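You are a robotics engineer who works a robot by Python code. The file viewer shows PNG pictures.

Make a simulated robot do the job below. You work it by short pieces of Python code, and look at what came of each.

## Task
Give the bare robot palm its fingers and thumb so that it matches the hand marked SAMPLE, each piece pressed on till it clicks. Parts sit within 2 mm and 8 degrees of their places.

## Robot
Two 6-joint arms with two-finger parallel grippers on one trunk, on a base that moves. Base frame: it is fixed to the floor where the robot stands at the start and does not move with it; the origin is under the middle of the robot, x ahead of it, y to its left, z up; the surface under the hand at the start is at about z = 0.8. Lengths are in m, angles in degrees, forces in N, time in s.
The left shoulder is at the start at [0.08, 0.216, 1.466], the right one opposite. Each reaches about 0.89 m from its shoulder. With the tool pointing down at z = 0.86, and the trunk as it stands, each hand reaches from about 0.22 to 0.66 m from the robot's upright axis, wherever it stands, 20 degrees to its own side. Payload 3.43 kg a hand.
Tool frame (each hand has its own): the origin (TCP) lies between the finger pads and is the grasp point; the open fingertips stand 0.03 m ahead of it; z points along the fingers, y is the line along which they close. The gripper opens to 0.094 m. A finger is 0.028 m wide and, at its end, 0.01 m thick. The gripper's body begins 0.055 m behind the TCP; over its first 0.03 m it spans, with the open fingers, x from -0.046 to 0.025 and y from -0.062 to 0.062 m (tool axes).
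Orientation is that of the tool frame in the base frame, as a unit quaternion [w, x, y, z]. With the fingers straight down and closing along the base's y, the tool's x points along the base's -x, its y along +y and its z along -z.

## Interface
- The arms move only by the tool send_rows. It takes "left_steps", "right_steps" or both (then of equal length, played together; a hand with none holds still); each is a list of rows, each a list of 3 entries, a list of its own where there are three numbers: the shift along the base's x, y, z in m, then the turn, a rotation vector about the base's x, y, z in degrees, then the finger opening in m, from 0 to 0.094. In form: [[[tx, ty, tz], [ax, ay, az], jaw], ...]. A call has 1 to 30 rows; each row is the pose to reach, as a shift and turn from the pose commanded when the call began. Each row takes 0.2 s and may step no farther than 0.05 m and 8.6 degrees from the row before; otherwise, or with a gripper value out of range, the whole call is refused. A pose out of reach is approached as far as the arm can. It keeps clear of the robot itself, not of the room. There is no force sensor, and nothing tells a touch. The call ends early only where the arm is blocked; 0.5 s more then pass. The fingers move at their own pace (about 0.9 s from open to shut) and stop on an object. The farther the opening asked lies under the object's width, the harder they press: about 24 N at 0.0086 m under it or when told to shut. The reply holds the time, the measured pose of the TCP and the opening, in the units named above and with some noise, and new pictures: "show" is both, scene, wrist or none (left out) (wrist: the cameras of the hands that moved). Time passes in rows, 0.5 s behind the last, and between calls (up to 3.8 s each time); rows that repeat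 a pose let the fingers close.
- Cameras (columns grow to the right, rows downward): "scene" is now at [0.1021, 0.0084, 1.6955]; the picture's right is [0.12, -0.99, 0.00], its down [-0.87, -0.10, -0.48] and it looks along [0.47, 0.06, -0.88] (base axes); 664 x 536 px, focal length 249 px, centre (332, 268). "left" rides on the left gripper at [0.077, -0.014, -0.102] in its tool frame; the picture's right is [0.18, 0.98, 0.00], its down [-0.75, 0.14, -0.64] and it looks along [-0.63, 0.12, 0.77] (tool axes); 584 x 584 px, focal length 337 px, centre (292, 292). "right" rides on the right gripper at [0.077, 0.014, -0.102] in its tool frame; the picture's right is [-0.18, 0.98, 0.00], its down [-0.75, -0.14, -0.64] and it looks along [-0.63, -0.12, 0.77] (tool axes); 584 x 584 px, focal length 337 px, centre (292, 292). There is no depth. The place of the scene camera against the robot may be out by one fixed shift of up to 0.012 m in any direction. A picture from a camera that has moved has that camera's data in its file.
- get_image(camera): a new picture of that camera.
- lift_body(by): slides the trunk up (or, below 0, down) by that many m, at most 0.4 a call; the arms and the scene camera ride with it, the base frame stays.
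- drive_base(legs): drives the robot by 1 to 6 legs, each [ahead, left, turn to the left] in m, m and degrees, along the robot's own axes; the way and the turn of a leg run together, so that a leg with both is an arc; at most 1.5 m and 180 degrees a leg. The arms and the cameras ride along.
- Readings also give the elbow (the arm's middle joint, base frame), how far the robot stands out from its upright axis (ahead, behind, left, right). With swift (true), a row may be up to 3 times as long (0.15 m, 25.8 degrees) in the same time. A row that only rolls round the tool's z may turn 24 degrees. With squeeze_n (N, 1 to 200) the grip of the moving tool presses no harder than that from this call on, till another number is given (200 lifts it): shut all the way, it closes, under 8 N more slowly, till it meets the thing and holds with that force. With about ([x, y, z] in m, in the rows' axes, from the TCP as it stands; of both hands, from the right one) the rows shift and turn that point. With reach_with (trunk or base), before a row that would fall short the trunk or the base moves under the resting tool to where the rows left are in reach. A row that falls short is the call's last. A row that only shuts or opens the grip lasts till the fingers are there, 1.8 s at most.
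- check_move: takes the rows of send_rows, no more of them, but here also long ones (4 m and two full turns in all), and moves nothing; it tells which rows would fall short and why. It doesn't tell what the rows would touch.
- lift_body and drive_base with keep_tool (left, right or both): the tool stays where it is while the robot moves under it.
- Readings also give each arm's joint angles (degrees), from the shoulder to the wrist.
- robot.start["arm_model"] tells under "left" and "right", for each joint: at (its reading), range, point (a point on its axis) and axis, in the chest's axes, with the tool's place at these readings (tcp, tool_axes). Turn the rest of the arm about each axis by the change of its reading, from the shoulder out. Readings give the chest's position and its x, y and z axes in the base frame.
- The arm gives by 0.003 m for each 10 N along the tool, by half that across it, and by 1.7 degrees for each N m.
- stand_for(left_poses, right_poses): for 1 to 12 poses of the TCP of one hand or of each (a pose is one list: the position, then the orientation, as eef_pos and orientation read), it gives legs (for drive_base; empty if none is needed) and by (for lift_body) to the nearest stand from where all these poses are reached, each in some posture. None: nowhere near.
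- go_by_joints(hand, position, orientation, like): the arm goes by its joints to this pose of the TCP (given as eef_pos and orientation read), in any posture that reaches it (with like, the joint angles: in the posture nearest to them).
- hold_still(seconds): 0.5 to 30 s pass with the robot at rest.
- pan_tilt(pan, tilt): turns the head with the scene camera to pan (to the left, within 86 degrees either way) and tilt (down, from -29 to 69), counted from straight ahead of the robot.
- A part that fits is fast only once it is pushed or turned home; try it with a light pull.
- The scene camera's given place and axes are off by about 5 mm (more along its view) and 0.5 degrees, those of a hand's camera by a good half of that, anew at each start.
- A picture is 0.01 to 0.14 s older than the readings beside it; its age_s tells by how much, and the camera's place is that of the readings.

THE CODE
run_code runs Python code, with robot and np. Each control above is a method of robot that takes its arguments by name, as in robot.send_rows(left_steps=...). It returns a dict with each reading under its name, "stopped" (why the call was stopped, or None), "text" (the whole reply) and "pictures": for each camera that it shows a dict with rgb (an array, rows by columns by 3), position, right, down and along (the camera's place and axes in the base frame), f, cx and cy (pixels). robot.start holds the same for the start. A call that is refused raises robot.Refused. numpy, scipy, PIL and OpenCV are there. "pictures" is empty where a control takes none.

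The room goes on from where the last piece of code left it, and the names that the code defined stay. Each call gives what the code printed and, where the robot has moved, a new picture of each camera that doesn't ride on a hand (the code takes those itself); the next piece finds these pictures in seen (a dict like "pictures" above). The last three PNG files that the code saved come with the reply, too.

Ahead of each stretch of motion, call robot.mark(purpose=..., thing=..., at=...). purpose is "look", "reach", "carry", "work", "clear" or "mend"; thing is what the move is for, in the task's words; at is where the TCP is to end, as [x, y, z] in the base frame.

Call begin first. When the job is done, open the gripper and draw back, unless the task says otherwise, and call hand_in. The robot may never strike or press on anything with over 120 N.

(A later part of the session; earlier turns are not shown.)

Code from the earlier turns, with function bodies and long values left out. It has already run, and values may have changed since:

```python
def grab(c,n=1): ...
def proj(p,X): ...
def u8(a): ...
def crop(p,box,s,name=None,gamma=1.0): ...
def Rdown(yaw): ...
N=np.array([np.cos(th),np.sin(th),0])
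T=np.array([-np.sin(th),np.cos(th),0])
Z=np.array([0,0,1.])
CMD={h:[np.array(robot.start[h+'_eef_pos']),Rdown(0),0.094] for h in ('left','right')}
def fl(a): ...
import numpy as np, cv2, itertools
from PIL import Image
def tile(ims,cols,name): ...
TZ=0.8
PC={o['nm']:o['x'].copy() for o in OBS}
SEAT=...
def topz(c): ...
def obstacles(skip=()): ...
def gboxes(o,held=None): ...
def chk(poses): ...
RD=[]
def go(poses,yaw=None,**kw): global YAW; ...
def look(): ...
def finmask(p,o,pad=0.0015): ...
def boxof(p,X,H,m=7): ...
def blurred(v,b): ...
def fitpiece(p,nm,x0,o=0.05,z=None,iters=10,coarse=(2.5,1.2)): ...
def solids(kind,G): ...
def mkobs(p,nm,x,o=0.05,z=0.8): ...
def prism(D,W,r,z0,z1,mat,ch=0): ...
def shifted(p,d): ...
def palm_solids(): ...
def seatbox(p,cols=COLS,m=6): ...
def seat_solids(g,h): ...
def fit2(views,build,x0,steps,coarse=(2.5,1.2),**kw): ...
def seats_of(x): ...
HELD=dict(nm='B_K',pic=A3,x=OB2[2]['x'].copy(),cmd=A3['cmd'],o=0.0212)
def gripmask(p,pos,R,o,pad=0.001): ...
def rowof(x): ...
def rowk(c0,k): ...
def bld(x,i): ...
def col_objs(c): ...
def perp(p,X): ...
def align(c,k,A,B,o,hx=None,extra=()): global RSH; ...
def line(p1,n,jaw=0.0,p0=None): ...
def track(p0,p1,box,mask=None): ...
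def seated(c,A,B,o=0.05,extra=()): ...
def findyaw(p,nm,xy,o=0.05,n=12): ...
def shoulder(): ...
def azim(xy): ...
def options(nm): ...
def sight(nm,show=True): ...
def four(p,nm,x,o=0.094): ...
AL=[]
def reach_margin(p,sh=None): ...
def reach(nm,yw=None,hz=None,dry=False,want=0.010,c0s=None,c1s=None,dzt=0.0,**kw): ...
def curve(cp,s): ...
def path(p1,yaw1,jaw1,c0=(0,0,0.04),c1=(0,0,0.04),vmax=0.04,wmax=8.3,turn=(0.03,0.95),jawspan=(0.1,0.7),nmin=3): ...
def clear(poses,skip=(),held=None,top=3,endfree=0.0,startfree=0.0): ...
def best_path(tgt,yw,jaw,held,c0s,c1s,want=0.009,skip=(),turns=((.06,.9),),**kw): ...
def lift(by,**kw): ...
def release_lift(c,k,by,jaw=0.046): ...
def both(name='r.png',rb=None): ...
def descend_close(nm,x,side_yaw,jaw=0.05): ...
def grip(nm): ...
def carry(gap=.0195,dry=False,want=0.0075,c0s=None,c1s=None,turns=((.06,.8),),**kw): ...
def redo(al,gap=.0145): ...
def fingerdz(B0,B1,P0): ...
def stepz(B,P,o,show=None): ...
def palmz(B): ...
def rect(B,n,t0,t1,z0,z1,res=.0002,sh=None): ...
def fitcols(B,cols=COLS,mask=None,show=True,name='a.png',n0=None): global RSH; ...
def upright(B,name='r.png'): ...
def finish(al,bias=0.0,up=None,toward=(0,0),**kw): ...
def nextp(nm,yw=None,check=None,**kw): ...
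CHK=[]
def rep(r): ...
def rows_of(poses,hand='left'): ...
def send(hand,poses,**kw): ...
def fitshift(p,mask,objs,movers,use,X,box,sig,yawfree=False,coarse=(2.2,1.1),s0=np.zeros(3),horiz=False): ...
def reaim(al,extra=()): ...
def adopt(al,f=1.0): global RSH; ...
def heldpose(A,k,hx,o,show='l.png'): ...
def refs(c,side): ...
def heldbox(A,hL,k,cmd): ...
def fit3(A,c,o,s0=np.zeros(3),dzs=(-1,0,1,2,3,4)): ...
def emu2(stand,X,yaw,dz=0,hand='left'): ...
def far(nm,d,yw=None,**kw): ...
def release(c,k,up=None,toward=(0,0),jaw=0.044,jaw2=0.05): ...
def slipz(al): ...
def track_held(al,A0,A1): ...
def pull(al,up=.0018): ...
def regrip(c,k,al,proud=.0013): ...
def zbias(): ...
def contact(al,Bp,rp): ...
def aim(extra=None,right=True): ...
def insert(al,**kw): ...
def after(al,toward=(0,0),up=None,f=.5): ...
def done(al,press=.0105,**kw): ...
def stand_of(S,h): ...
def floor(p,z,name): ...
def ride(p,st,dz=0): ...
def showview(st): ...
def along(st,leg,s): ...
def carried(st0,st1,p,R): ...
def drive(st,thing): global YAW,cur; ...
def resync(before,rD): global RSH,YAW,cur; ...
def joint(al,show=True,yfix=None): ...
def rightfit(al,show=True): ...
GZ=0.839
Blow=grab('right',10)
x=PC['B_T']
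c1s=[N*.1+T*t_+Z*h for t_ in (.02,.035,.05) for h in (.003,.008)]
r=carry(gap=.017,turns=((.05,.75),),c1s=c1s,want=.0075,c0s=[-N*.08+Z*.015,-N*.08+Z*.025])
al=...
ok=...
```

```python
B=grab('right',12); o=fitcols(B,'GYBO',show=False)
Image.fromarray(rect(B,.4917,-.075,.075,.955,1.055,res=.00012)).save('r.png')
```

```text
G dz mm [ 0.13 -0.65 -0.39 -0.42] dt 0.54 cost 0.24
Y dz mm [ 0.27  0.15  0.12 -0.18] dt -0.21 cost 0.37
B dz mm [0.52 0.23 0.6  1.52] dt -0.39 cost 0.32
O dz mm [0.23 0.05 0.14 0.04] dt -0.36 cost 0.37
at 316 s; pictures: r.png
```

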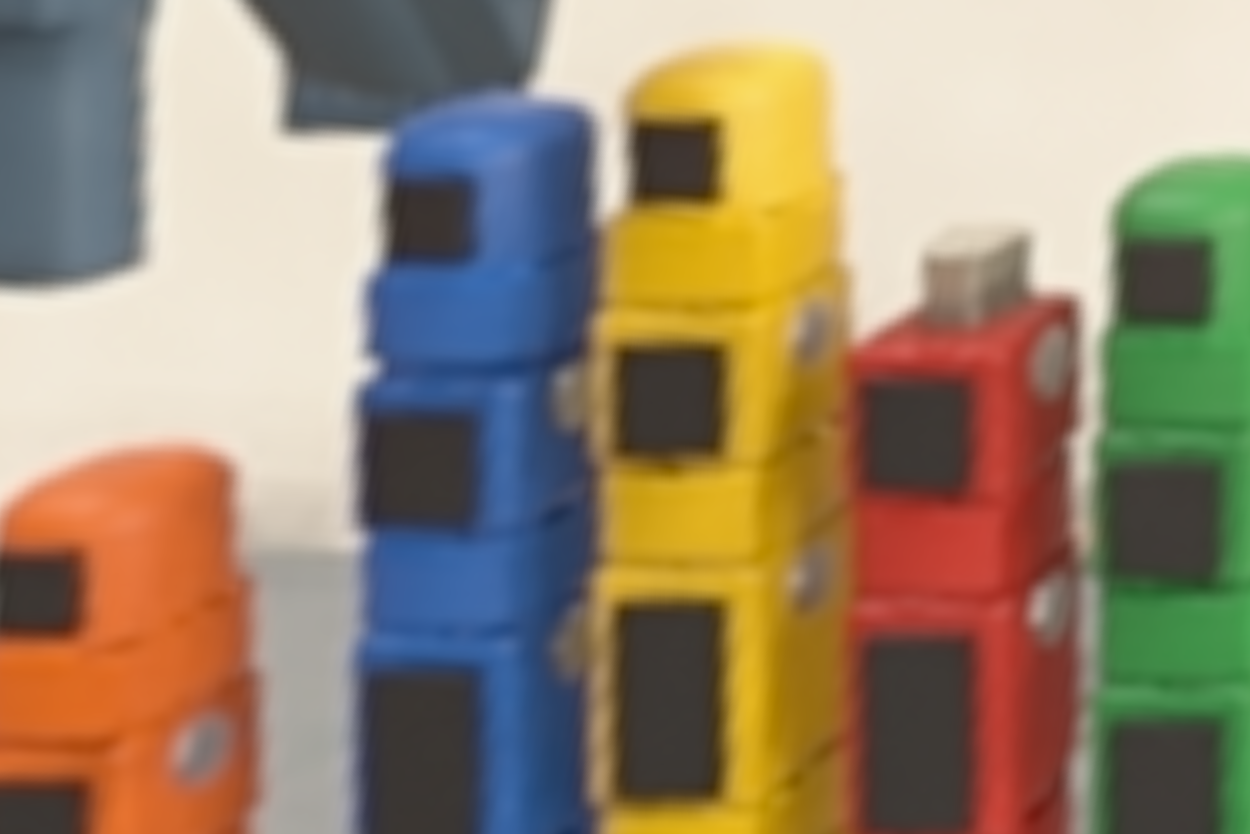

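```python
P=regrip('B','T',al); print(P, HELD['o'])
robot.mark(purpose='mend',thing='lift blue fingertip clear to press it again',at=fl(P+Z*.0135))
ps=line(P+Z*.0135,3); print(chk(ps)); r=go(ps)
al=aim(); Image.open('a.png').save('r.png'); print(rightfit(al))
```

```text
[('colB', (0.01, 'fin-1', 1)), ('colY', (0.0105, 'fin-1', 2))] every row is in reach
t318 [ 0.4925 -0.0864  1.0494] err [ 2.9 -1.4  0.1] 0.3deg o 0.0223 trunk 0.001  
[ 0.49245106 -0.08636482  1.04941351] 0.0223
every row is in reach
t319 [ 0.4925 -0.0864  1.0629] err [ 5.  -0.8 -1.3] 0.3deg o 0.0223 trunk 0.001  
held in tool [-2.99  0.77 39.  ] yaw -1.0 target shift [-0.07 -0.22  0.  ] relL [ -1.03   1.27 -13.22] rel [ -0.89   0.57 -14.57] lam 1.34 res 0.04 cost [0.41 0.51 0.37 0.54]
right camera: lam 1.31, rel T 0.60 (left camera with this lam: 0.58) cost 0.60
(np.float64(0.0013148873418699705), np.float64(0.0006042511565714537), np.float64(0.0005806447175315873))
at 319 s; pictures: scene, r.png, a.png
```

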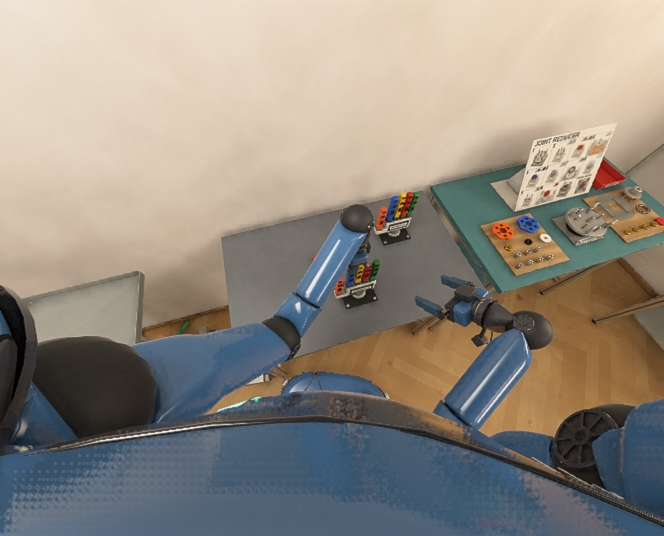

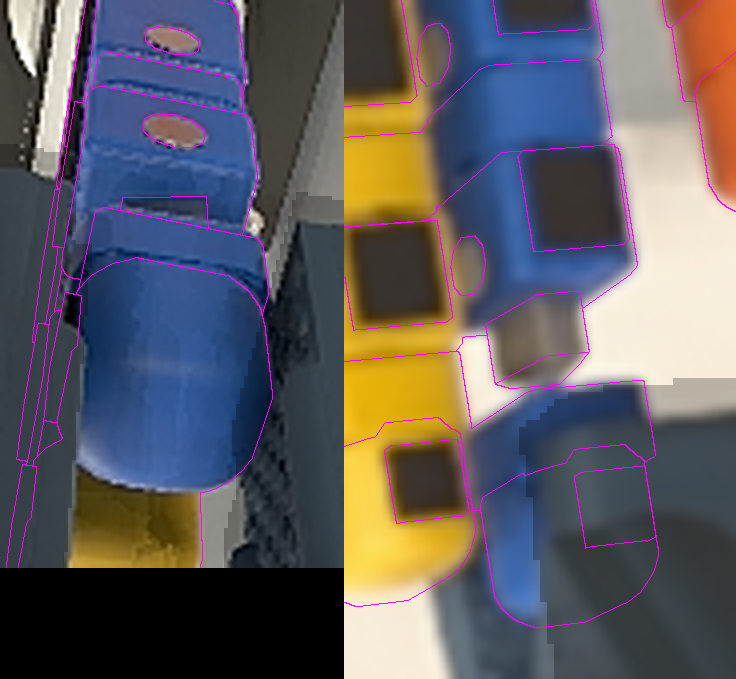

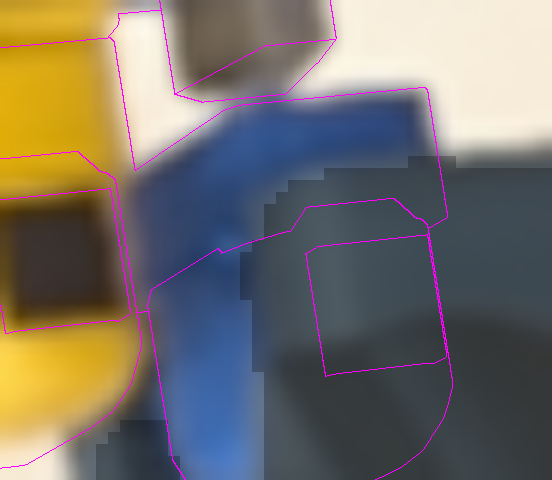

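```python
al['relL']=al['relL']+N*.0005; HELD['hx']=np.array([-.003,.00077,.039])
ok=insert(al,press=.012,dyaw=0.); print(ok)
if ok:
    ok=after(al,toward=(T*.03)[:2],up=.012); print(ok)
else: both()
```

```text
using rel [ -0.39   0.57 -14.57] turn 0.0
t321 [ 0.4922 -0.0857  1.0363] err [ 3.1 -1.1 12. ] 0.9deg o 0.0226 trunk 0.001  
pressed: reading - seat 1.1 mm, slid 1.1 mm, sideways 2.2 px, q 0.94
False
at 321 s; pictures: scene, r.png
```

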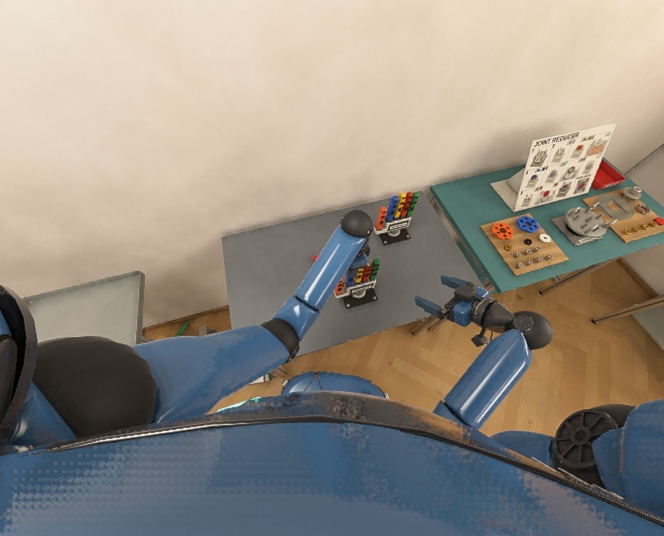

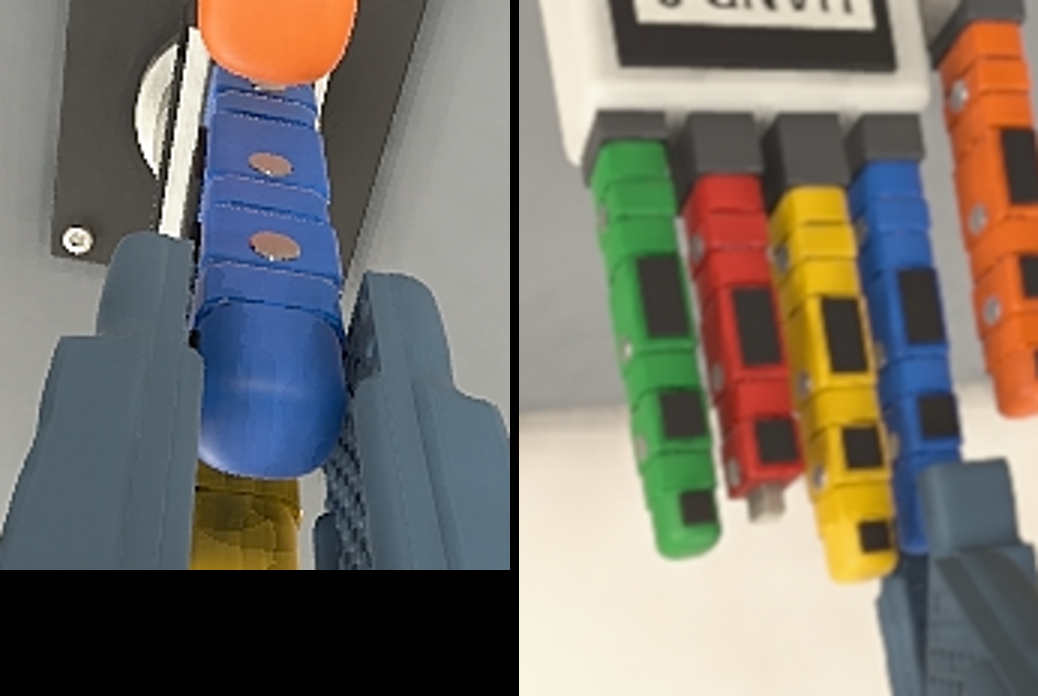

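```python
ok=after(al,toward=(T*.03)[:2],up=.012); print(ok)
```

```text
contact vs aim (mm): camera 0.2 (q 0.98) reading 2.0 -> 0.8
t321 [ 0.4922 -0.0857  1.0504] err [ 3.9 -0.3 -2.7] 0.6deg o 0.0225 trunk 0.001  
pressed by 11.7 mm; pulled: rose -0.6 mm, slid 0.0 mm q 0.99
CHECK
False
at 321 s; pictures: scene, r.png
```

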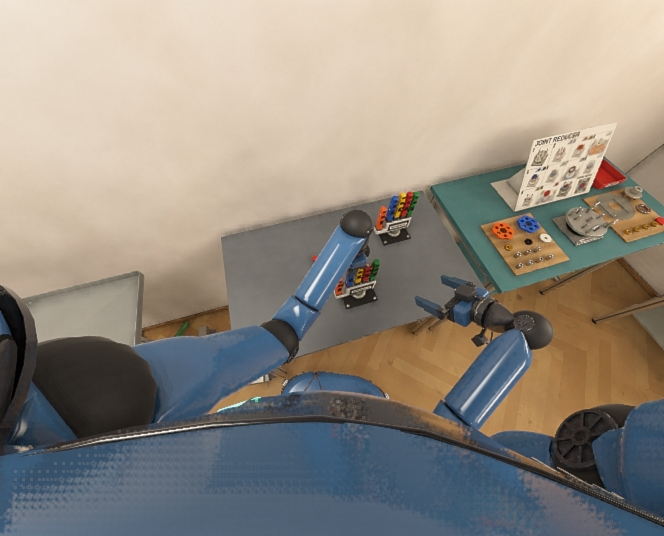

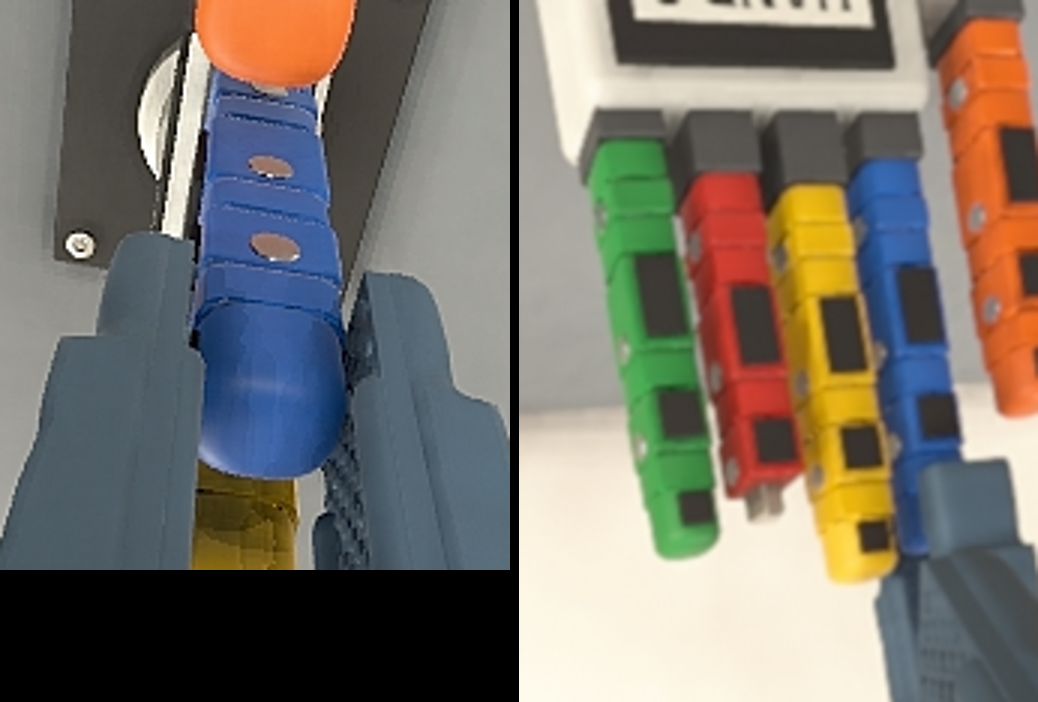

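```python
adopt(al,.3); release('B','T',toward=(T*.03)[:2],up=.012)
B=grab('right',12); CHK.append(B); o=fitcols(B,'GYBO',show=False)
Image.fromarray(rect(B,.4917,-.075,.075,.955,1.055,res=.00012)).save('r.png')
```

```text
map shift [ 0.  -0.3  0. ]
clear [('colB', (0.0097, 'tip1', 0)), ('colY', (0.0122, 'fin-1', 0))] tips over top -0.013 every row is in reach
t324 [ 0.4987 -0.0564  1.0574] err [ 2.   0.  -0.9] 0.0deg o 0.0506 trunk 0.001  
G dz mm [-0.06 -0.7  -0.38 -0.39] dt 0.52 cost 0.26
Y dz mm [ 0.18  0.14  0.17 -0.17] dt -0.22 cost 0.39
B dz mm [0.75 0.17 0.63 1.58] dt -0.29 cost 0.33
O dz mm [0.14 0.01 0.01 0.08] dt -0.29 cost 0.39
at 324 s; pictures: scene, r.png
```

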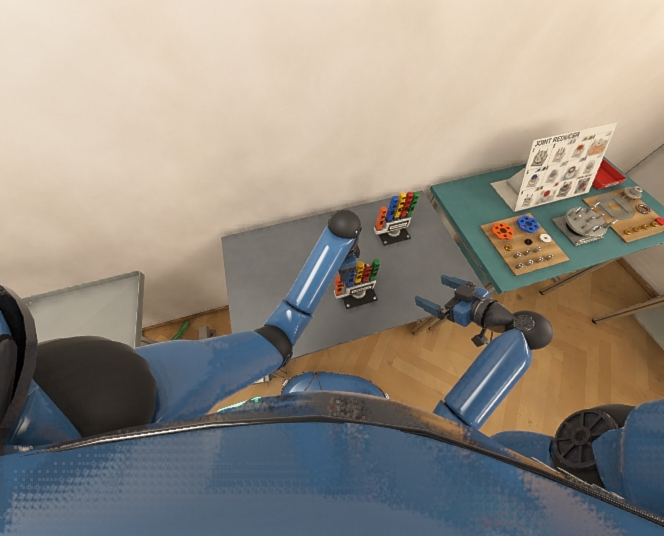

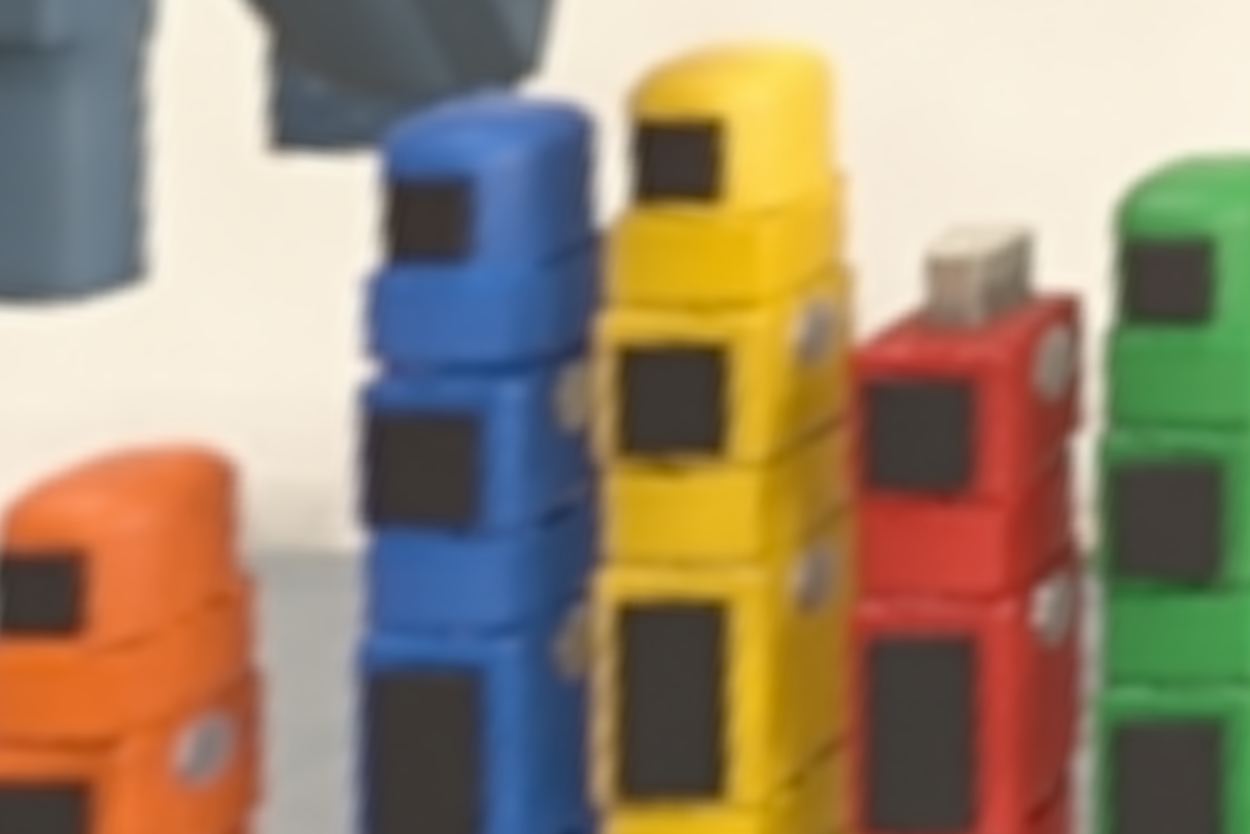

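```python
for a in AL[-8:]: print(a['nm'],'Ap' in a,a.get('gz'),a.get('dz'),[round(float(v),2) for v in (RD[0][3])][:0])
aY=[a for a in AL if a['nm']=='Y_T'][-1]; aB1,aB2=[a for a in AL if a['nm']=='B_T'][-2:]; aG=[a for a in AL if a['nm']=='G_T'][-1]
ims=[]
for a in (aG,aY,aB1,aB2):
    for k in ('Ap','Aq'):
        ims.append(np.array(crop(a[k],(260,190,335,295),6,None,.7)))
tile(ims,4,'l.png')
for p,y,e,ang,r in RD[-22:]: print(round(r['time']),p.round(4),(e*1e3).round(1),ang.round(2),r['left_joint angles'])
```

```text
O_M True 1.8326874709294616 2.4999999999999467 []
O_M True 2.2977391059966212 0.0 []
O_T True 1.842885208584999 0.0 []
G_T True 1.6537079303879931 0.0 []
B_M True 0.18383540228894546 0.0 []
Y_T True 0.8314754095859467 0.0 []
B_T True 0.8443015353039041 0.0 []
B_T True 1.0614824726693506 -0.5999999999999339 []
280 [ 0.4897 -0.0854  1.0245] [ 4.6 -2.9 -2.2] [-0.23  0.11  0.07] [-31.8, 28.9, 0.0, 71.5, 0.1, -100.1, -40.3]
282 [ 0.4963 -0.0561  1.0597] [ 5.1 -1.9  2.1] [-0.23  0.11  0.07] [-29.5, 26.0, 0.0, 83.0, 0.2, -108.8, -42.5]
286 [0.7045 0.2766 0.878 ] [ 6.7 -2.6  0.6] [0.04 0.11 0.22] [17.6, 22.0, 0.0, 56.2, -0.1, -78.3, -30.8]
287 [0.7425 0.1768 0.878 ] [ 4.1 -1.8  0.5] [0.05 0.1  0.08] [17.6, 21.8, 0.0, 56.5, 0.0, -78.3, -30.8]
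290 [0.7418 0.1749 0.839 ] [ 3.6 -0.5  0.6] [0.   0.   0.25] [17.3, 26.3, 0.0, 41.5, 0.1, -67.8, -31.4]
293 [ 0.4844 -0.1121  1.0752] [ 3.7 -1.7 -0.6] [0.09 0.07 0.39] [-30.5, 22.7, 0.0, 91.0, 0.0, -113.8, -35.9]
295 [ 0.4854 -0.113   1.0464] [ 3.1 -2.2 11.1] [-0.18 -0.15  0.09] [-30.4, 22.2, 0.0, 88.1, -0.1, -110.0, -34.9]
296 [ 0.4854 -0.113   1.0589] [ 3.2 -2.1 -1.4] [-0.09 -0.07  0.09] [-30.5, 21.9, 0.0, 89.0, -0.1, -110.7, -34.9]
298 [ 0.488  -0.1013  1.0759] [ 4.  -1.7  0.9] [-0.09 -0.07  0.09] [-29.6, 21.3, 0.0, 93.4, 0.0, -114.5, -35.8]
301 [ 0.8155 -0.0097  1.0746] [ 3.1 -1.3  0.6] [-0.1   0.06  0.11] [3.2, 50.3, 0.0, 42.0, 0.1, -92.3, -32.3]
304 [ 0.8155 -0.0097  0.8696] [ 4.1 -1.7  0.7] [0.   0.   0.11] [3.2, 50.3, 0.0, 42.2, 0.0, -92.4, -32.3]
306 [ 0.8171 -0.0081  0.839 ] [ 3.3 -0.7  0.1] [0.06 0.1  0.02] [3.5, 52.0, 0.0, 33.1, 0.0, -85.2, -33.1]
309 [ 0.8171 -0.0081  1.044 ] [ 4.4 -0.9 -0.9] [0.06 0.1  0.02] [3.4, 52.0, 0.0, 33.1, 0.0, -85.2, -33.1]
312 [ 0.4908 -0.0842  1.0667] [ 2.1 -1.5  0.1] [-0.09 -0.07  0.23] [-28.5, 18.7, 0.0, 95.7, -0.1, -114.2, -37.9]
313 [ 0.4925 -0.0864  1.0372] [ 1.5 -0.9 11.4] [-0.62 -0.51 -0.04] [-28.3, 18.3, 0.0, 92.5, -0.1, -110.2, -37.3]
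314 [ 0.4925 -0.0864  1.0505] [ 1.8 -0.9 -1.9] [-0.27 -0.22  0.12] [-28.4, 17.9, 0.0, 93.4, -0.1, -110.9, -37.2]
316 [ 0.499  -0.0571  1.0585] [ 2.7  0.6 -0.6] [ 0.14 -0.18  0.12] [-25.7, 15.2, 0.0, 99.1, -0.1, -114.4, -39.9]
318 [ 0.4925 -0.0864  1.0494] [ 2.9 -1.4  0.1] [-0.22  0.27 -0.04] [-28.1, 18.4, 0.0, 92.9, 0.3, -111.3, -37.3]
319 [ 0.4925 -0.0864  1.0629] [ 5.  -0.8 -1.3] [-0.22  0.27 -0.04] [-28.1, 18.9, 0.0, 94.5, 0.3, -113.3, -37.2]
321 [ 0.4922 -0.0857  1.0363] [ 3.1 -1.1 12. ] [-0.71 -0.58 -0.04] [-28.4, 17.9, 0.0, 92.9, -0.2, -110.0, -37.2]
321 [ 0.4922 -0.0857  1.0504] [ 3.9 -0.3 -2.7] [-0.44 -0.36  0.12] [-28.3, 17.8, 0.0, 93.5, -0.1, -110.8, -37.2]
324 [ 0.4987 -0.0564  1.0574] [ 2.   0.  -0.9] [ 0.    0.   -0.04] [-25.8, 14.8, 0.0, 99.3, 0.0, -114.1, -39.7]
at 324 s; pictures: l.png
```

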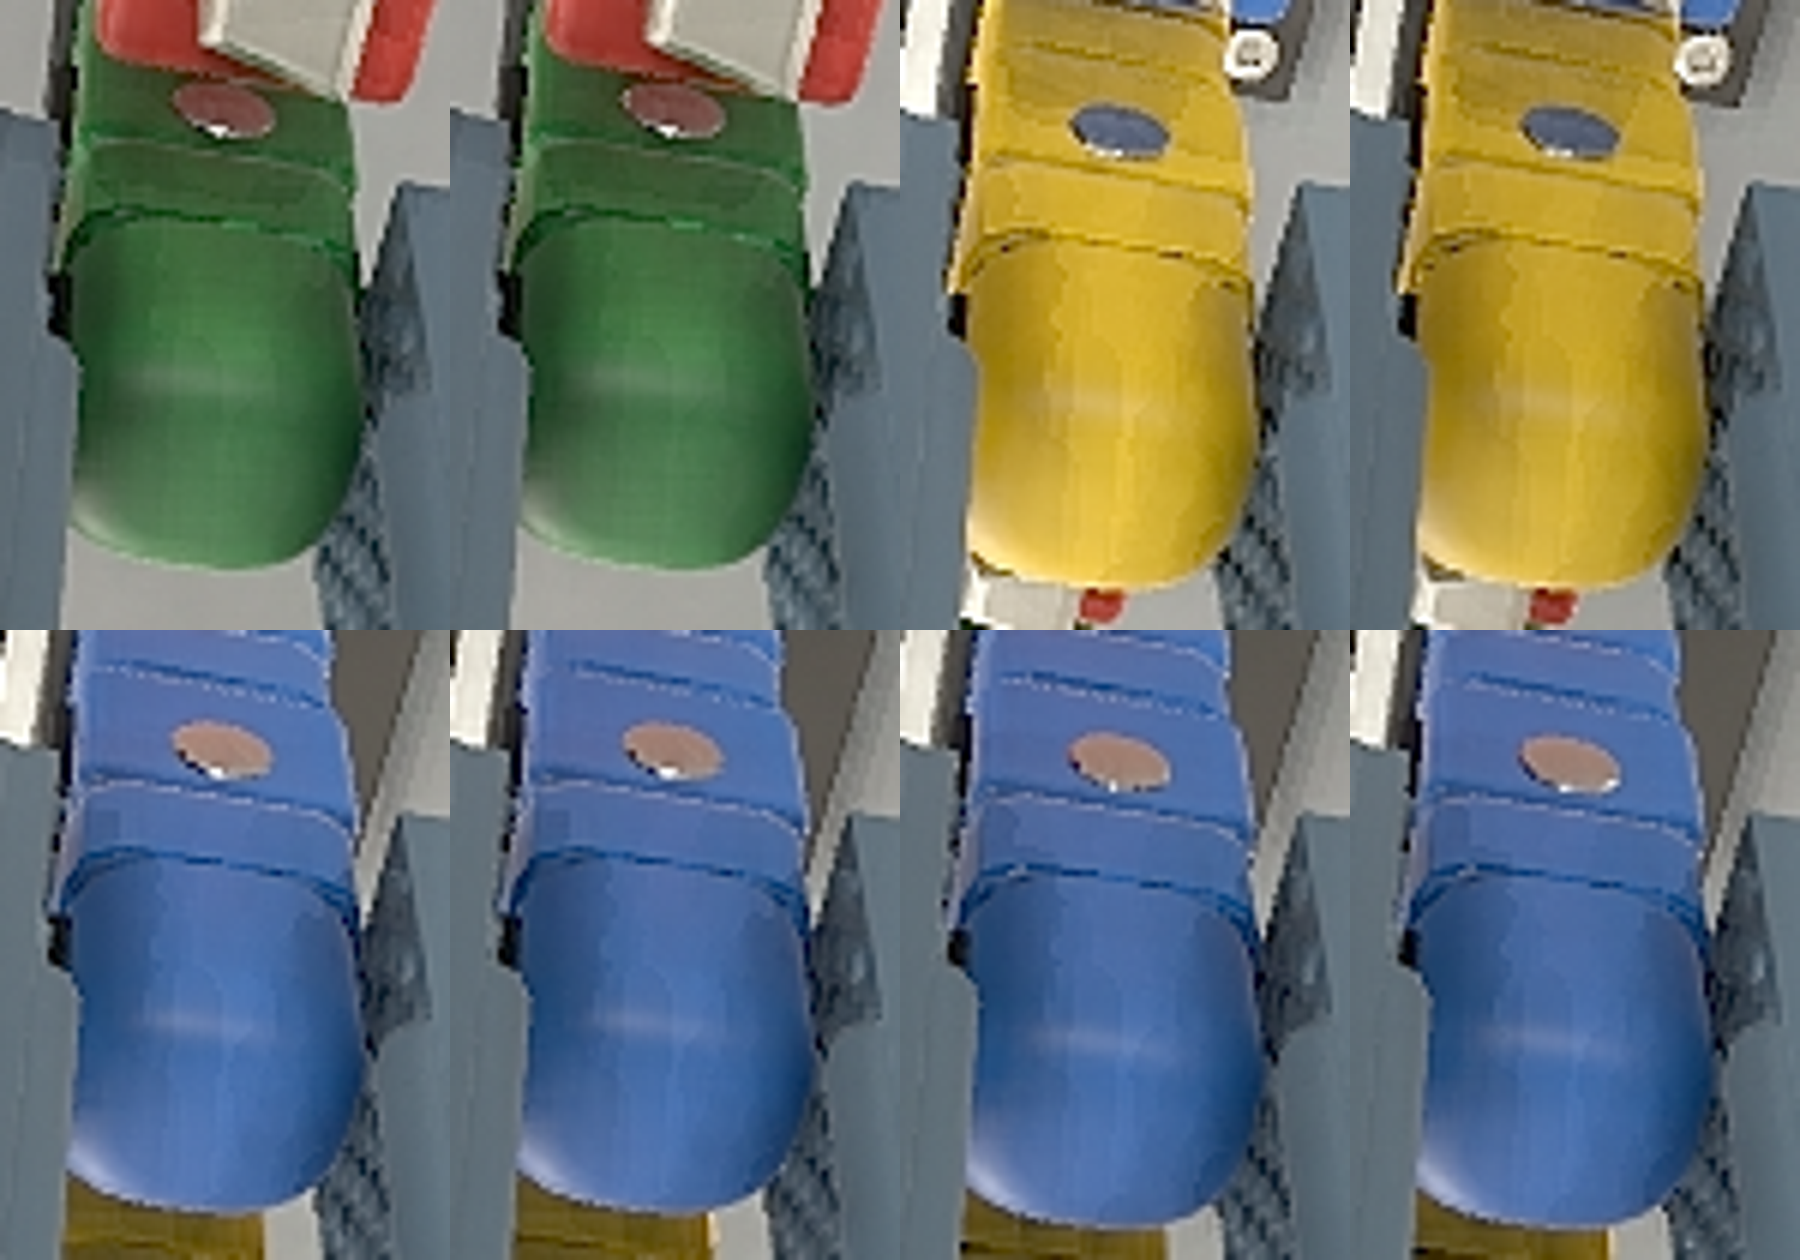

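```python
P0=HELD['pic']
ims=[np.array(crop(p,(260,170,335,295),6,None,.7)) for p in (P0,aB2['Ap'],aB2['Aq'],aB1['Ap'])]
tile(ims,4,'l.png')
def tk(p,q):
    out=[]
    for b in ((286,203,308,217),(272,221,320,238),(280,278,315,292),(286,178,310,190)):
        d,qq=track(p,q,b); out.append((d.round(2),round(float(qq),2)))
    return out
for nm_,q in (('B2 press',aB2['Ap']),('B2 pull',aB2['Aq']),('B1 press',aB1['Ap']),('B1 pull',aB1['Aq'])): print(nm_,tk(P0,q))
uv=lambda X:proj(P0,X); X=np.r_[SEAT['B'][:2],1.021]+T*.01; print(uv(X+Z*.001)-uv(X),uv(X+T*.001)-uv(X))
ims=[np.array(crop(p,(385,125,450,200),9,None,.7)) for p in (aB1['Bp'],aB2['Bp'],CHK[-1])]; tile(ims,3,'r.png')
```

```text
B2 press [(array([0.43, 2.21]), 0.95), (array([-0.4 ,  1.18]), 0.86), (array([1.17, 1.73]), 0.97), (array([-0.03,  1.01]), 0.97)]
B2 pull [(array([1.05, 2.8 ]), 0.94), (array([-0.14,  1.1 ]), 0.93), (array([0.47, 1.77]), 0.99), (array([0.2 , 1.83]), 0.94)]
B1 press [(array([0.96, 0.25]), 0.96), (array([ 0.3 , -1.18]), 0.91), (array([ 0.58, -0.81]), 0.98), (array([ 0.34, -0.1 ]), 0.97)]
B1 pull [(array([1.04, 0.4 ]), 0.94), (array([ 0.46, -1.17]), 0.93), (array([ 0.27, -0.8 ]), 0.99), (array([ 0.12, -0.01]), 1.0)]
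[0.02225578 1.15346116] [ 0.48566638 -2.01340466]
at 324 s; pictures: l.png, r.png
```

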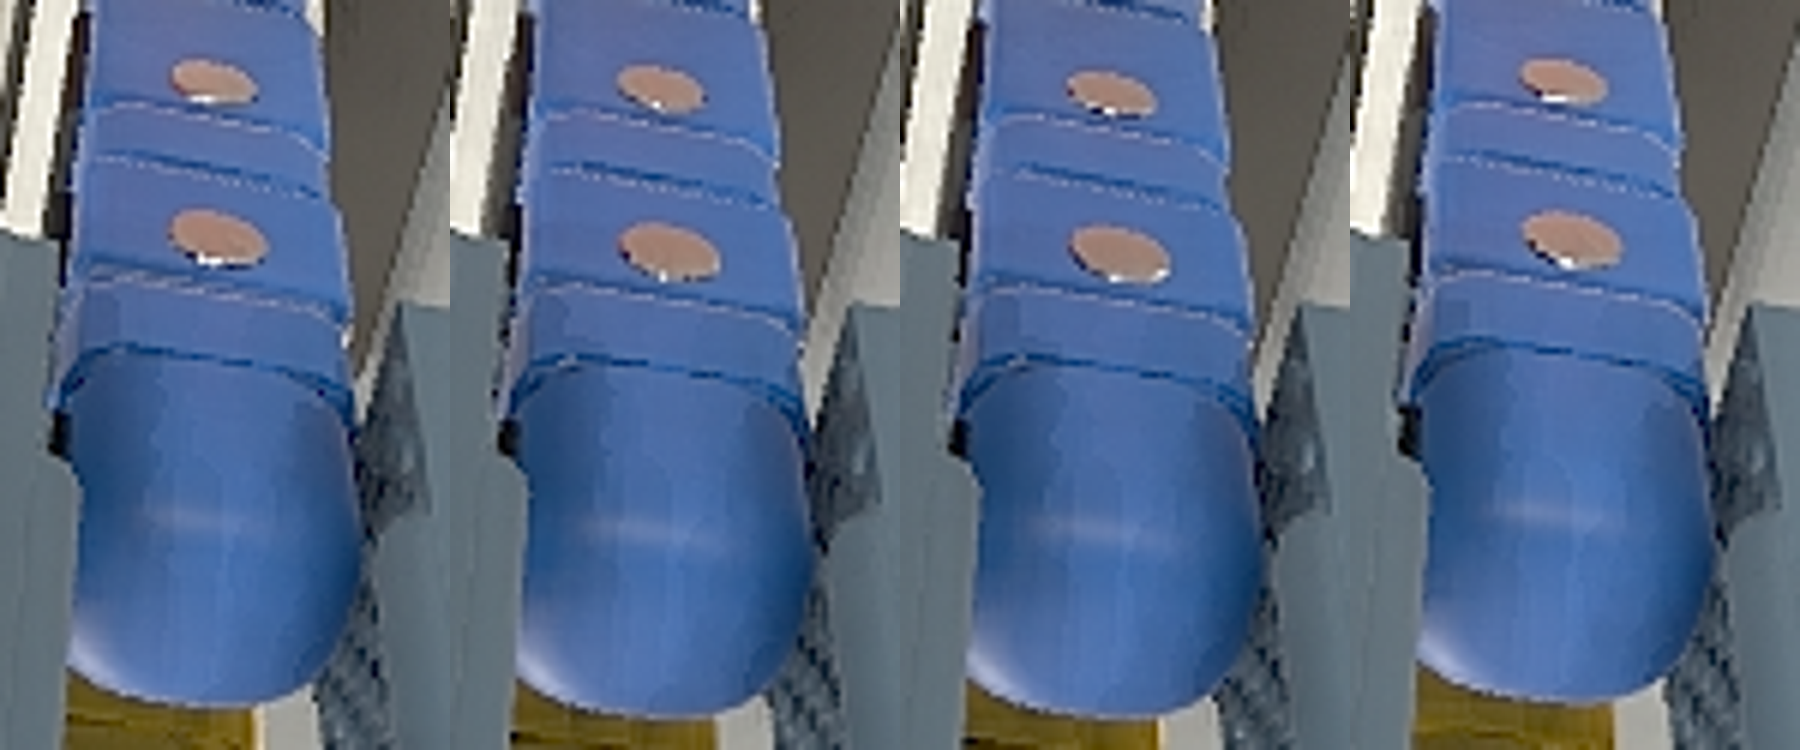

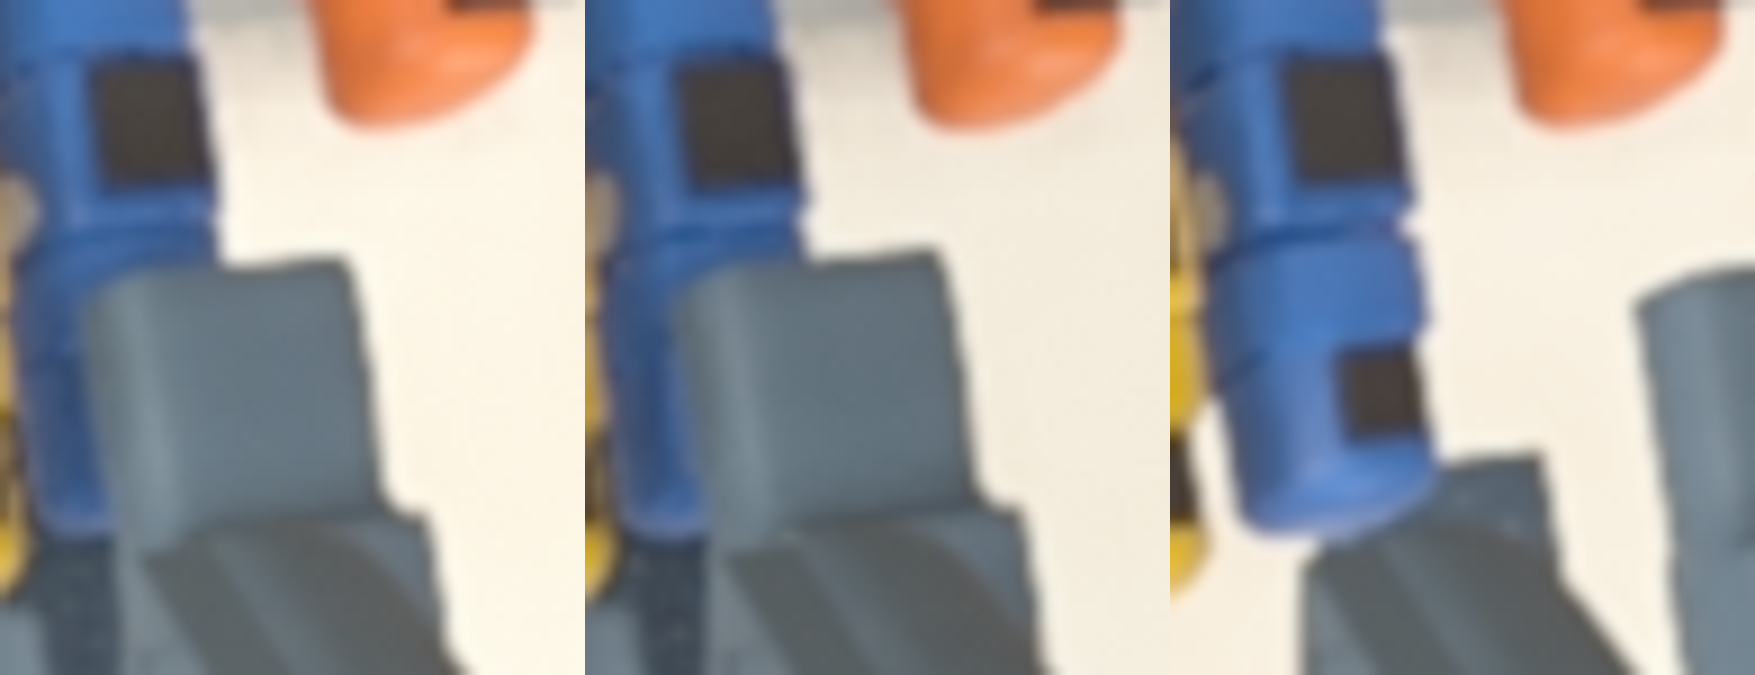

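```python
PA=[a for a in AL if 'rp' in a]
for i,a in enumerate(PA):
    j=[k for k,d in enumerate(RD) if d[4] is a['rp']]
    if not j: print(a['nm'],'no rd'); continue
    j=j[0]; p,y,e,ang,r=RD[j]; p2,y2,e2,ang2,r2=RD[j+1]; e0,ang0=RD[j-1][2],RD[j-1][3]
    last=(i==len(PA)-1 or PA[i+1]['nm']!=a['nm']) and a['nm'] not in('B_T','G_K')
    print(a['nm'],'OK  ' if last else 'FAIL','t%.0f'%r['time'],'side',a['side'],'depth %.1f'%(e[2]*1e3),'tilt',(ang-ang0).round(2),'lat',((e-e0)*1e3)[:2].round(1),'| pull err %.1f'%(e2[2]*1e3),'tilt',(ang2-ang0).round(2),'rose %.1f'%a.get('dz',np.nan),'yh %.1f'%a['yh'],'o',r['left_opening'])
```

```text
Y_K OK   t33 side -1 depth 5.1 tilt [0. 0. 0.] lat [0.5 0.4] | pull err -2.9 tilt [0. 0. 0.] rose 0.0 yh 0.3 o 0.0212
G_K FAIL t48 side -1 depth 5.0 tilt [0. 0. 0.] lat [1.5 0.8] | pull err -3.0 tilt [-0.16  0.02  0.16] rose 0.0 yh -0.5 o 0.0215
R_K OK   t63 side -1 depth 7.0 tilt [-0.41 -0.04  0.09] lat [-0.3 -0.4] | pull err -1.0 tilt [-0.14  0.18  0.  ] rose 0.0 yh -1.9 o 0.0212
O_K FAIL t78 side 1 depth 4.5 tilt [-0.    0.    0.09] lat [-0.6 -0.6] | pull err -0.5 tilt [-0.18 -0.14  0.  ] rose 3.0 yh 0.3 o 0.0216
O_K OK   t82 side 1 depth 7.7 tilt [0.   0.   0.09] lat [-0.7 -0.2] | pull err -2.8 tilt [ 0.16 -0.02  0.  ] rose 0.0 yh -0.2 o 0.0216
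G_L FAIL t96 side -1 depth 6.2 tilt [-0.14  0.18  0.57] lat [-0.1 -1.1] | pull err -1.0 tilt [-0.09 -0.07  0.57] rose 3.3 yh -0.1 o 0.0252
G_L OK   t100 side -1 depth 7.3 tilt [-0.07  0.09  0.  ] lat [ 0.1 -0.2] | pull err 0.5 tilt [0. 0. 0.] rose 4.7 yh 0.6 o 0.0252
R_L OK   t119 side 1 depth 11.9 tilt [-0.18 -0.14 -0.16] lat [1.8 0.1] | pull err -1.4 tilt [-0.   -0.   -0.16] rose 0.0 yh 0.3 o 0.0249
Y_L OK   t134 side -1 depth 10.6 tilt [-0.65  0.05  0.24] lat [-2.2  0.2] | pull err -2.1 tilt [-0.15  0.18  0.4 ] rose 0.1 yh -3.3 o 0.0248
B_L OK   t149 side -1 depth 10.7 tilt [-0.34 -0.13  0.  ] lat [-0.1 -1.3] | pull err -2.4 tilt [-0.22  0.27 -0.16] rose 0.0 yh 0.8 o 0.0253
O_L OK   t162 side -1 depth 10.2 tilt [0.09 0.07 0.  ] lat [ 0.3 -0.9] | pull err -2.1 tilt [0.04 0.32 0.  ] rose 0.1 yh 0.0 o 0.0248
G_M OK   t180 side 1 depth 7.8 tilt [-0.47  0.21  0.  ] lat [ 0.5 -2.3] | pull err -1.8 tilt [-0.47  0.21  0.  ] rose 0.0 yh -0.3 o 0.0231
R_M FAIL t192 side 1 depth 10.3 tilt [ 0.23 -0.11  0.25] lat [1.  0.6] | pull err -1.5 tilt [ 0.07 -0.09  0.16] rose 0.0 yh -0.4 o 0.0231
R_M OK   t200 side 1 depth 12.6 tilt [-0.18 -0.14 -0.07] lat [-1.1  0.8] | pull err -1.3 tilt [-0.07  0.09 -0.16] rose 0.1 yh -0.5 o 0.0227
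Y_M OK   t218 side 1 depth 13.1 tilt [-0.34 -0.13  0.07] lat [0.3 0.8] | pull err -0.0 tilt [-0.2   0.43  0.07] rose 0.0 yh -0.5 o 0.0233
O_M FAIL t232 side -1 depth 12.3 tilt [-0.04 -0.32  0.57] lat [-1.3  1.2] | pull err 1.2 tilt [-0.07  0.09  0.57] rose 2.5 yh -0.3 o 0.0229
O_M OK   t236 side -1 depth 13.1 tilt [-0.12 -0.39 -0.  ] lat [-1.4 -1.1] | pull err -0.3 tilt [-0.16  0.02 -0.  ] rose 0.0 yh -0.4 o 0.0229
O_T OK   t249 side -1 depth 12.3 tilt [-0.48 -0.68  0.16] lat [-0.   1.2] | pull err -0.8 tilt [-0.29 -0.38  0.16] rose 0.0 yh -0.6 o 0.0224
G_T OK   t264 side 1 depth 11.9 tilt [-0.46 -0.52 -0.  ] lat [-0.1 -0.2] | pull err -1.1 tilt [-0.27 -0.21  0.16] rose 0.0 yh -1.4 o 0.0225
B_M OK   t280 side 1 depth 10.7 tilt [-0.2  -0.3   0.25] lat [0.1 0.7] | pull err -2.2 tilt [-0.25 -0.05  0.09] rose 0.0 yh -0.4 o 0.0229
Y_T OK   t295 side 1 depth 11.1 tilt [-0.27 -0.22 -0.3 ] lat [-0.6 -0.5] | pull err -1.4 tilt [-0.18 -0.14 -0.3 ] rose 0.0 yh -3.5 o 0.0225
B_T FAIL t313 side 1 depth 11.4 tilt [-0.53 -0.44 -0.27] lat [-0.6  0.6] | pull err -1.9 tilt [-0.18 -0.15 -0.11] rose 0.0 yh -2.3 o 0.0226
B_T FAIL t321 side 1 depth 12.0 tilt [-0.49 -0.85  0.  ] lat [-1.9 -0.2] | pull err -2.7 tilt [-0.23 -0.63  0.16] rose -0.6 yh -1.0 o 0.0226
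at 324 s; pictures: none, as the robot has not moved
```

```python
al=aB2; al['Ps']=al['Ps']-T*.0012   # grip nearer the pads' middle
al['zc']=1.0485
P=regrip('B','T',al); print(P, HELD['o'])
HELD['hx']=np.array([-.0015,.00077,.039])
top=P+Z*.0165; print(reach_margin(top))
robot.mark(purpose='mend',thing='lift blue fingertip clear to press it again',at=fl(top))
ps=line(top,3); ck=chk(ps); print(ck); assert ck=='every row is in reach'; r=go(ps)
al=aim(); Image.open('a.png').save('r.png'); print(rightfit(al))
```

```text
[('colB', (0.01, 'fin1', 2)), ('colY', (0.0108, 'fin-1', 2))] every row is in reach
t326 [ 0.4919 -0.0869  1.0498] err [ 2.  -1.4  0. ] 0.1deg o 0.0223 trunk 0.001  
[ 0.49193123 -0.08689896  1.0498    ] 0.0223
0.005266197079298318
every row is in reach
t327 [ 0.4919 -0.0869  1.0663] err [ 3.1  1.1 -0.2] 0.1deg o 0.0223 trunk 0.001  
held in tool [-2.11  0.76 39.  ] yaw -2.3 target shift [ 0.33 -1.72  0.  ] relL [ -0.2   -0.76 -16.61] rel [ -0.02  -1.59 -18.21] lam 1.60 res 0.77 cost [0.43 0.6  0.33 0.52]
right camera: lam 1.15, rel T -2.26 (left camera with this lam: -1.36) cost 0.60
(np.float64(0.0011520994462839176), np.float64(-0.002260245185910081), np.float64(-0.0013598997489696397))
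at 327 s; pictures: scene, r.png, a.png
```

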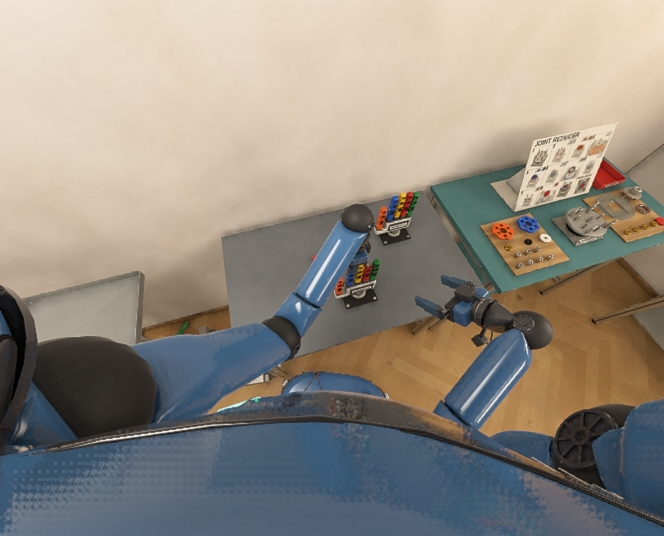

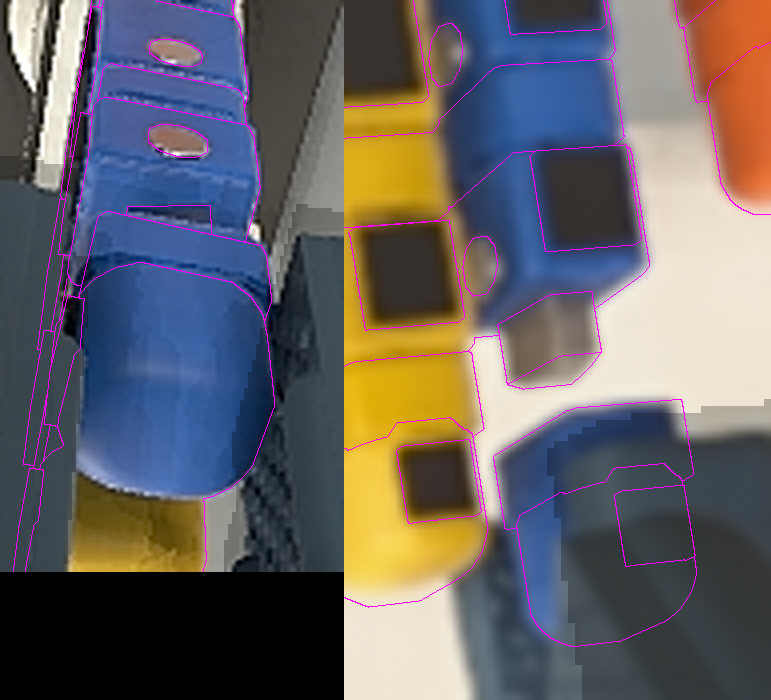

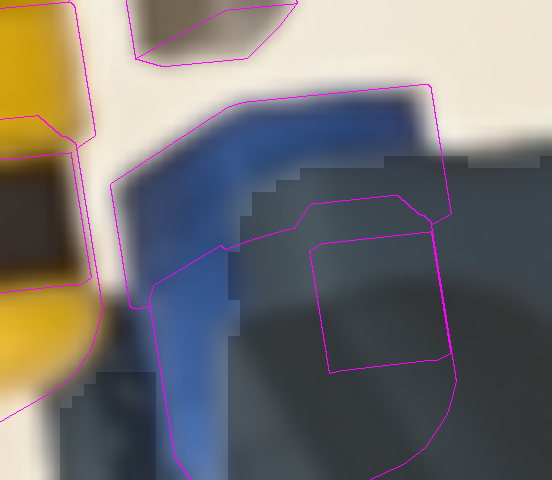

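```python
al['relL']=al['relL']+N*.0007; al['lam']=.0014; HELD['hx']=np.array([-.0021,.00077,.039])
ok=insert(al,press=.0105,dyaw=0.); print(ok, RD[-1][3].round(2))
if abs(al['gz'])<2.8:
    ok=pull(al,.0024); print(ok,RD[-1][3].round(2))
tile([np.array(crop(p,(260,170,335,295),6,None,.7)) for p in (HELD['pic'],al['Ap'],al.get('Aq',al['Ap']))],3,'l.png')
```

```text
using rel [  0.65  -1.49 -18.01] turn 0.0
t329 [ 0.4922 -0.0885  1.0378] err [ 2.9  0.1 11.2] 0.5deg o 0.0223 trunk 0.001  
pressed: reading - seat 0.8 mm, slid 0.1 mm, sideways 1.2 px, q 0.95
True [-0.28 -0.38 -0.04]
contact vs aim (mm): camera 0.6 (q 0.99) reading 1.4 -> 0.8
t330 [ 0.4922 -0.0885  1.0514] err [ 3.2  0.2 -2.5] 0.1deg o 0.0223 trunk 0.001  
pressed by 11.2 mm; pulled: rose -0.1 mm, slid 0.2 mm q 0.99
True [-0.09 -0.07 -0.04]
at 330 s; pictures: scene, l.png
```

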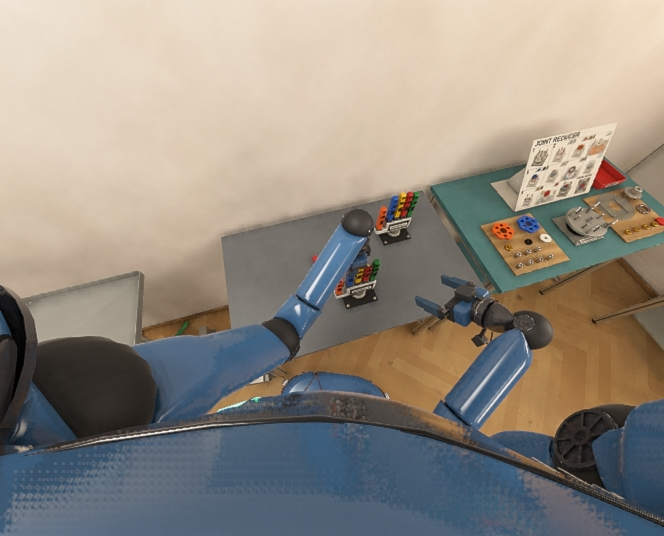

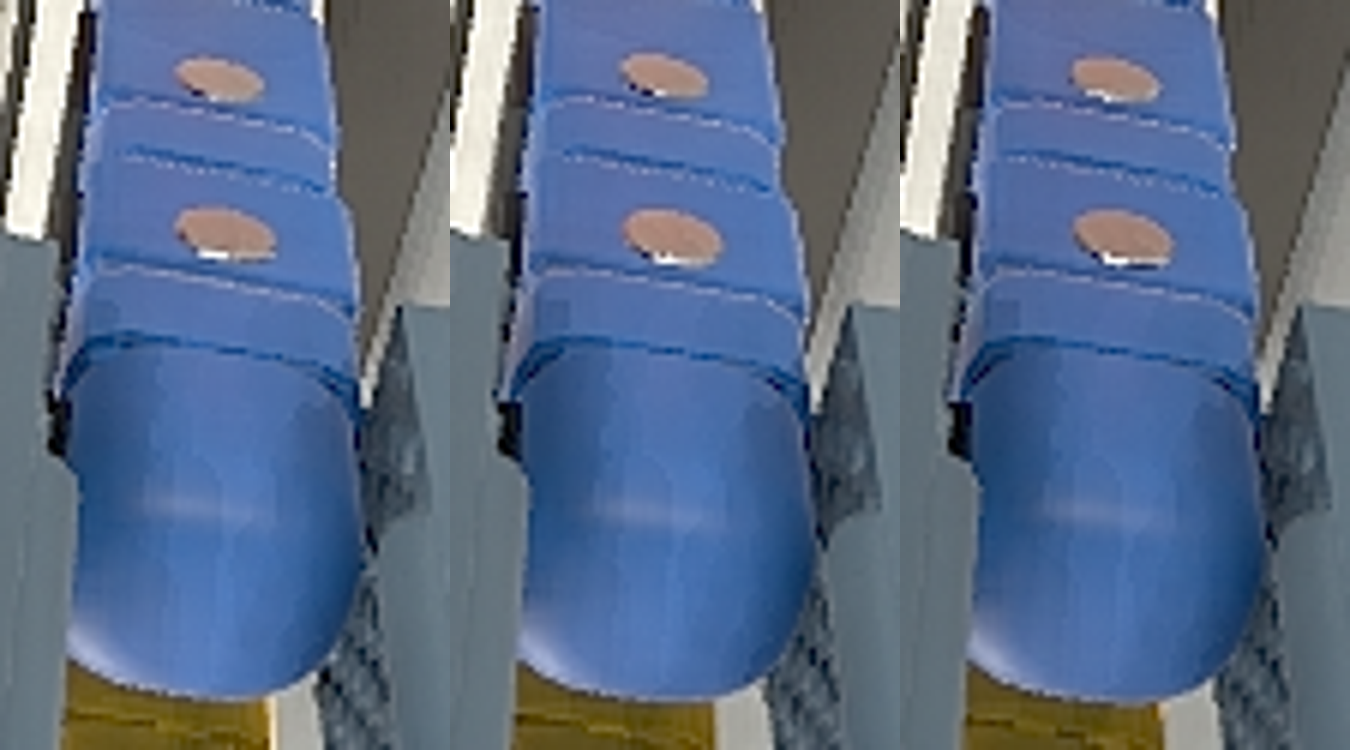

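```python
robot.mark(purpose='clear',thing='blue fingertip',at=fl(CMD['left'][0]+T*.03))
r=go([(CMD['left'][0].copy(),CMD['left'][1],.046)])
A=look(); B=grab('right',10)
tile([np.array(crop(p,(260,170,335,295),6,None,.7)) for p in (al['Aq'],A)]+[np.array(crop(B,(385,125,450,200),9,None,.7))],3,'l.png')
print(tk(al['Aq'],A))
```

```text
t330 [ 0.4922 -0.0885  1.0514] err [ 3.6 -1.8  0.3] 0.1deg o 0.0465 trunk 0.001  
[(array([-0.27, -7.12]), 0.95), (array([-1.22, -6.9 ]), 0.83), (array([-0.82, -7.27]), 0.87), (array([ 0.06, -5.82]), 0.95)]
at 330 s; pictures: scene, l.png
```

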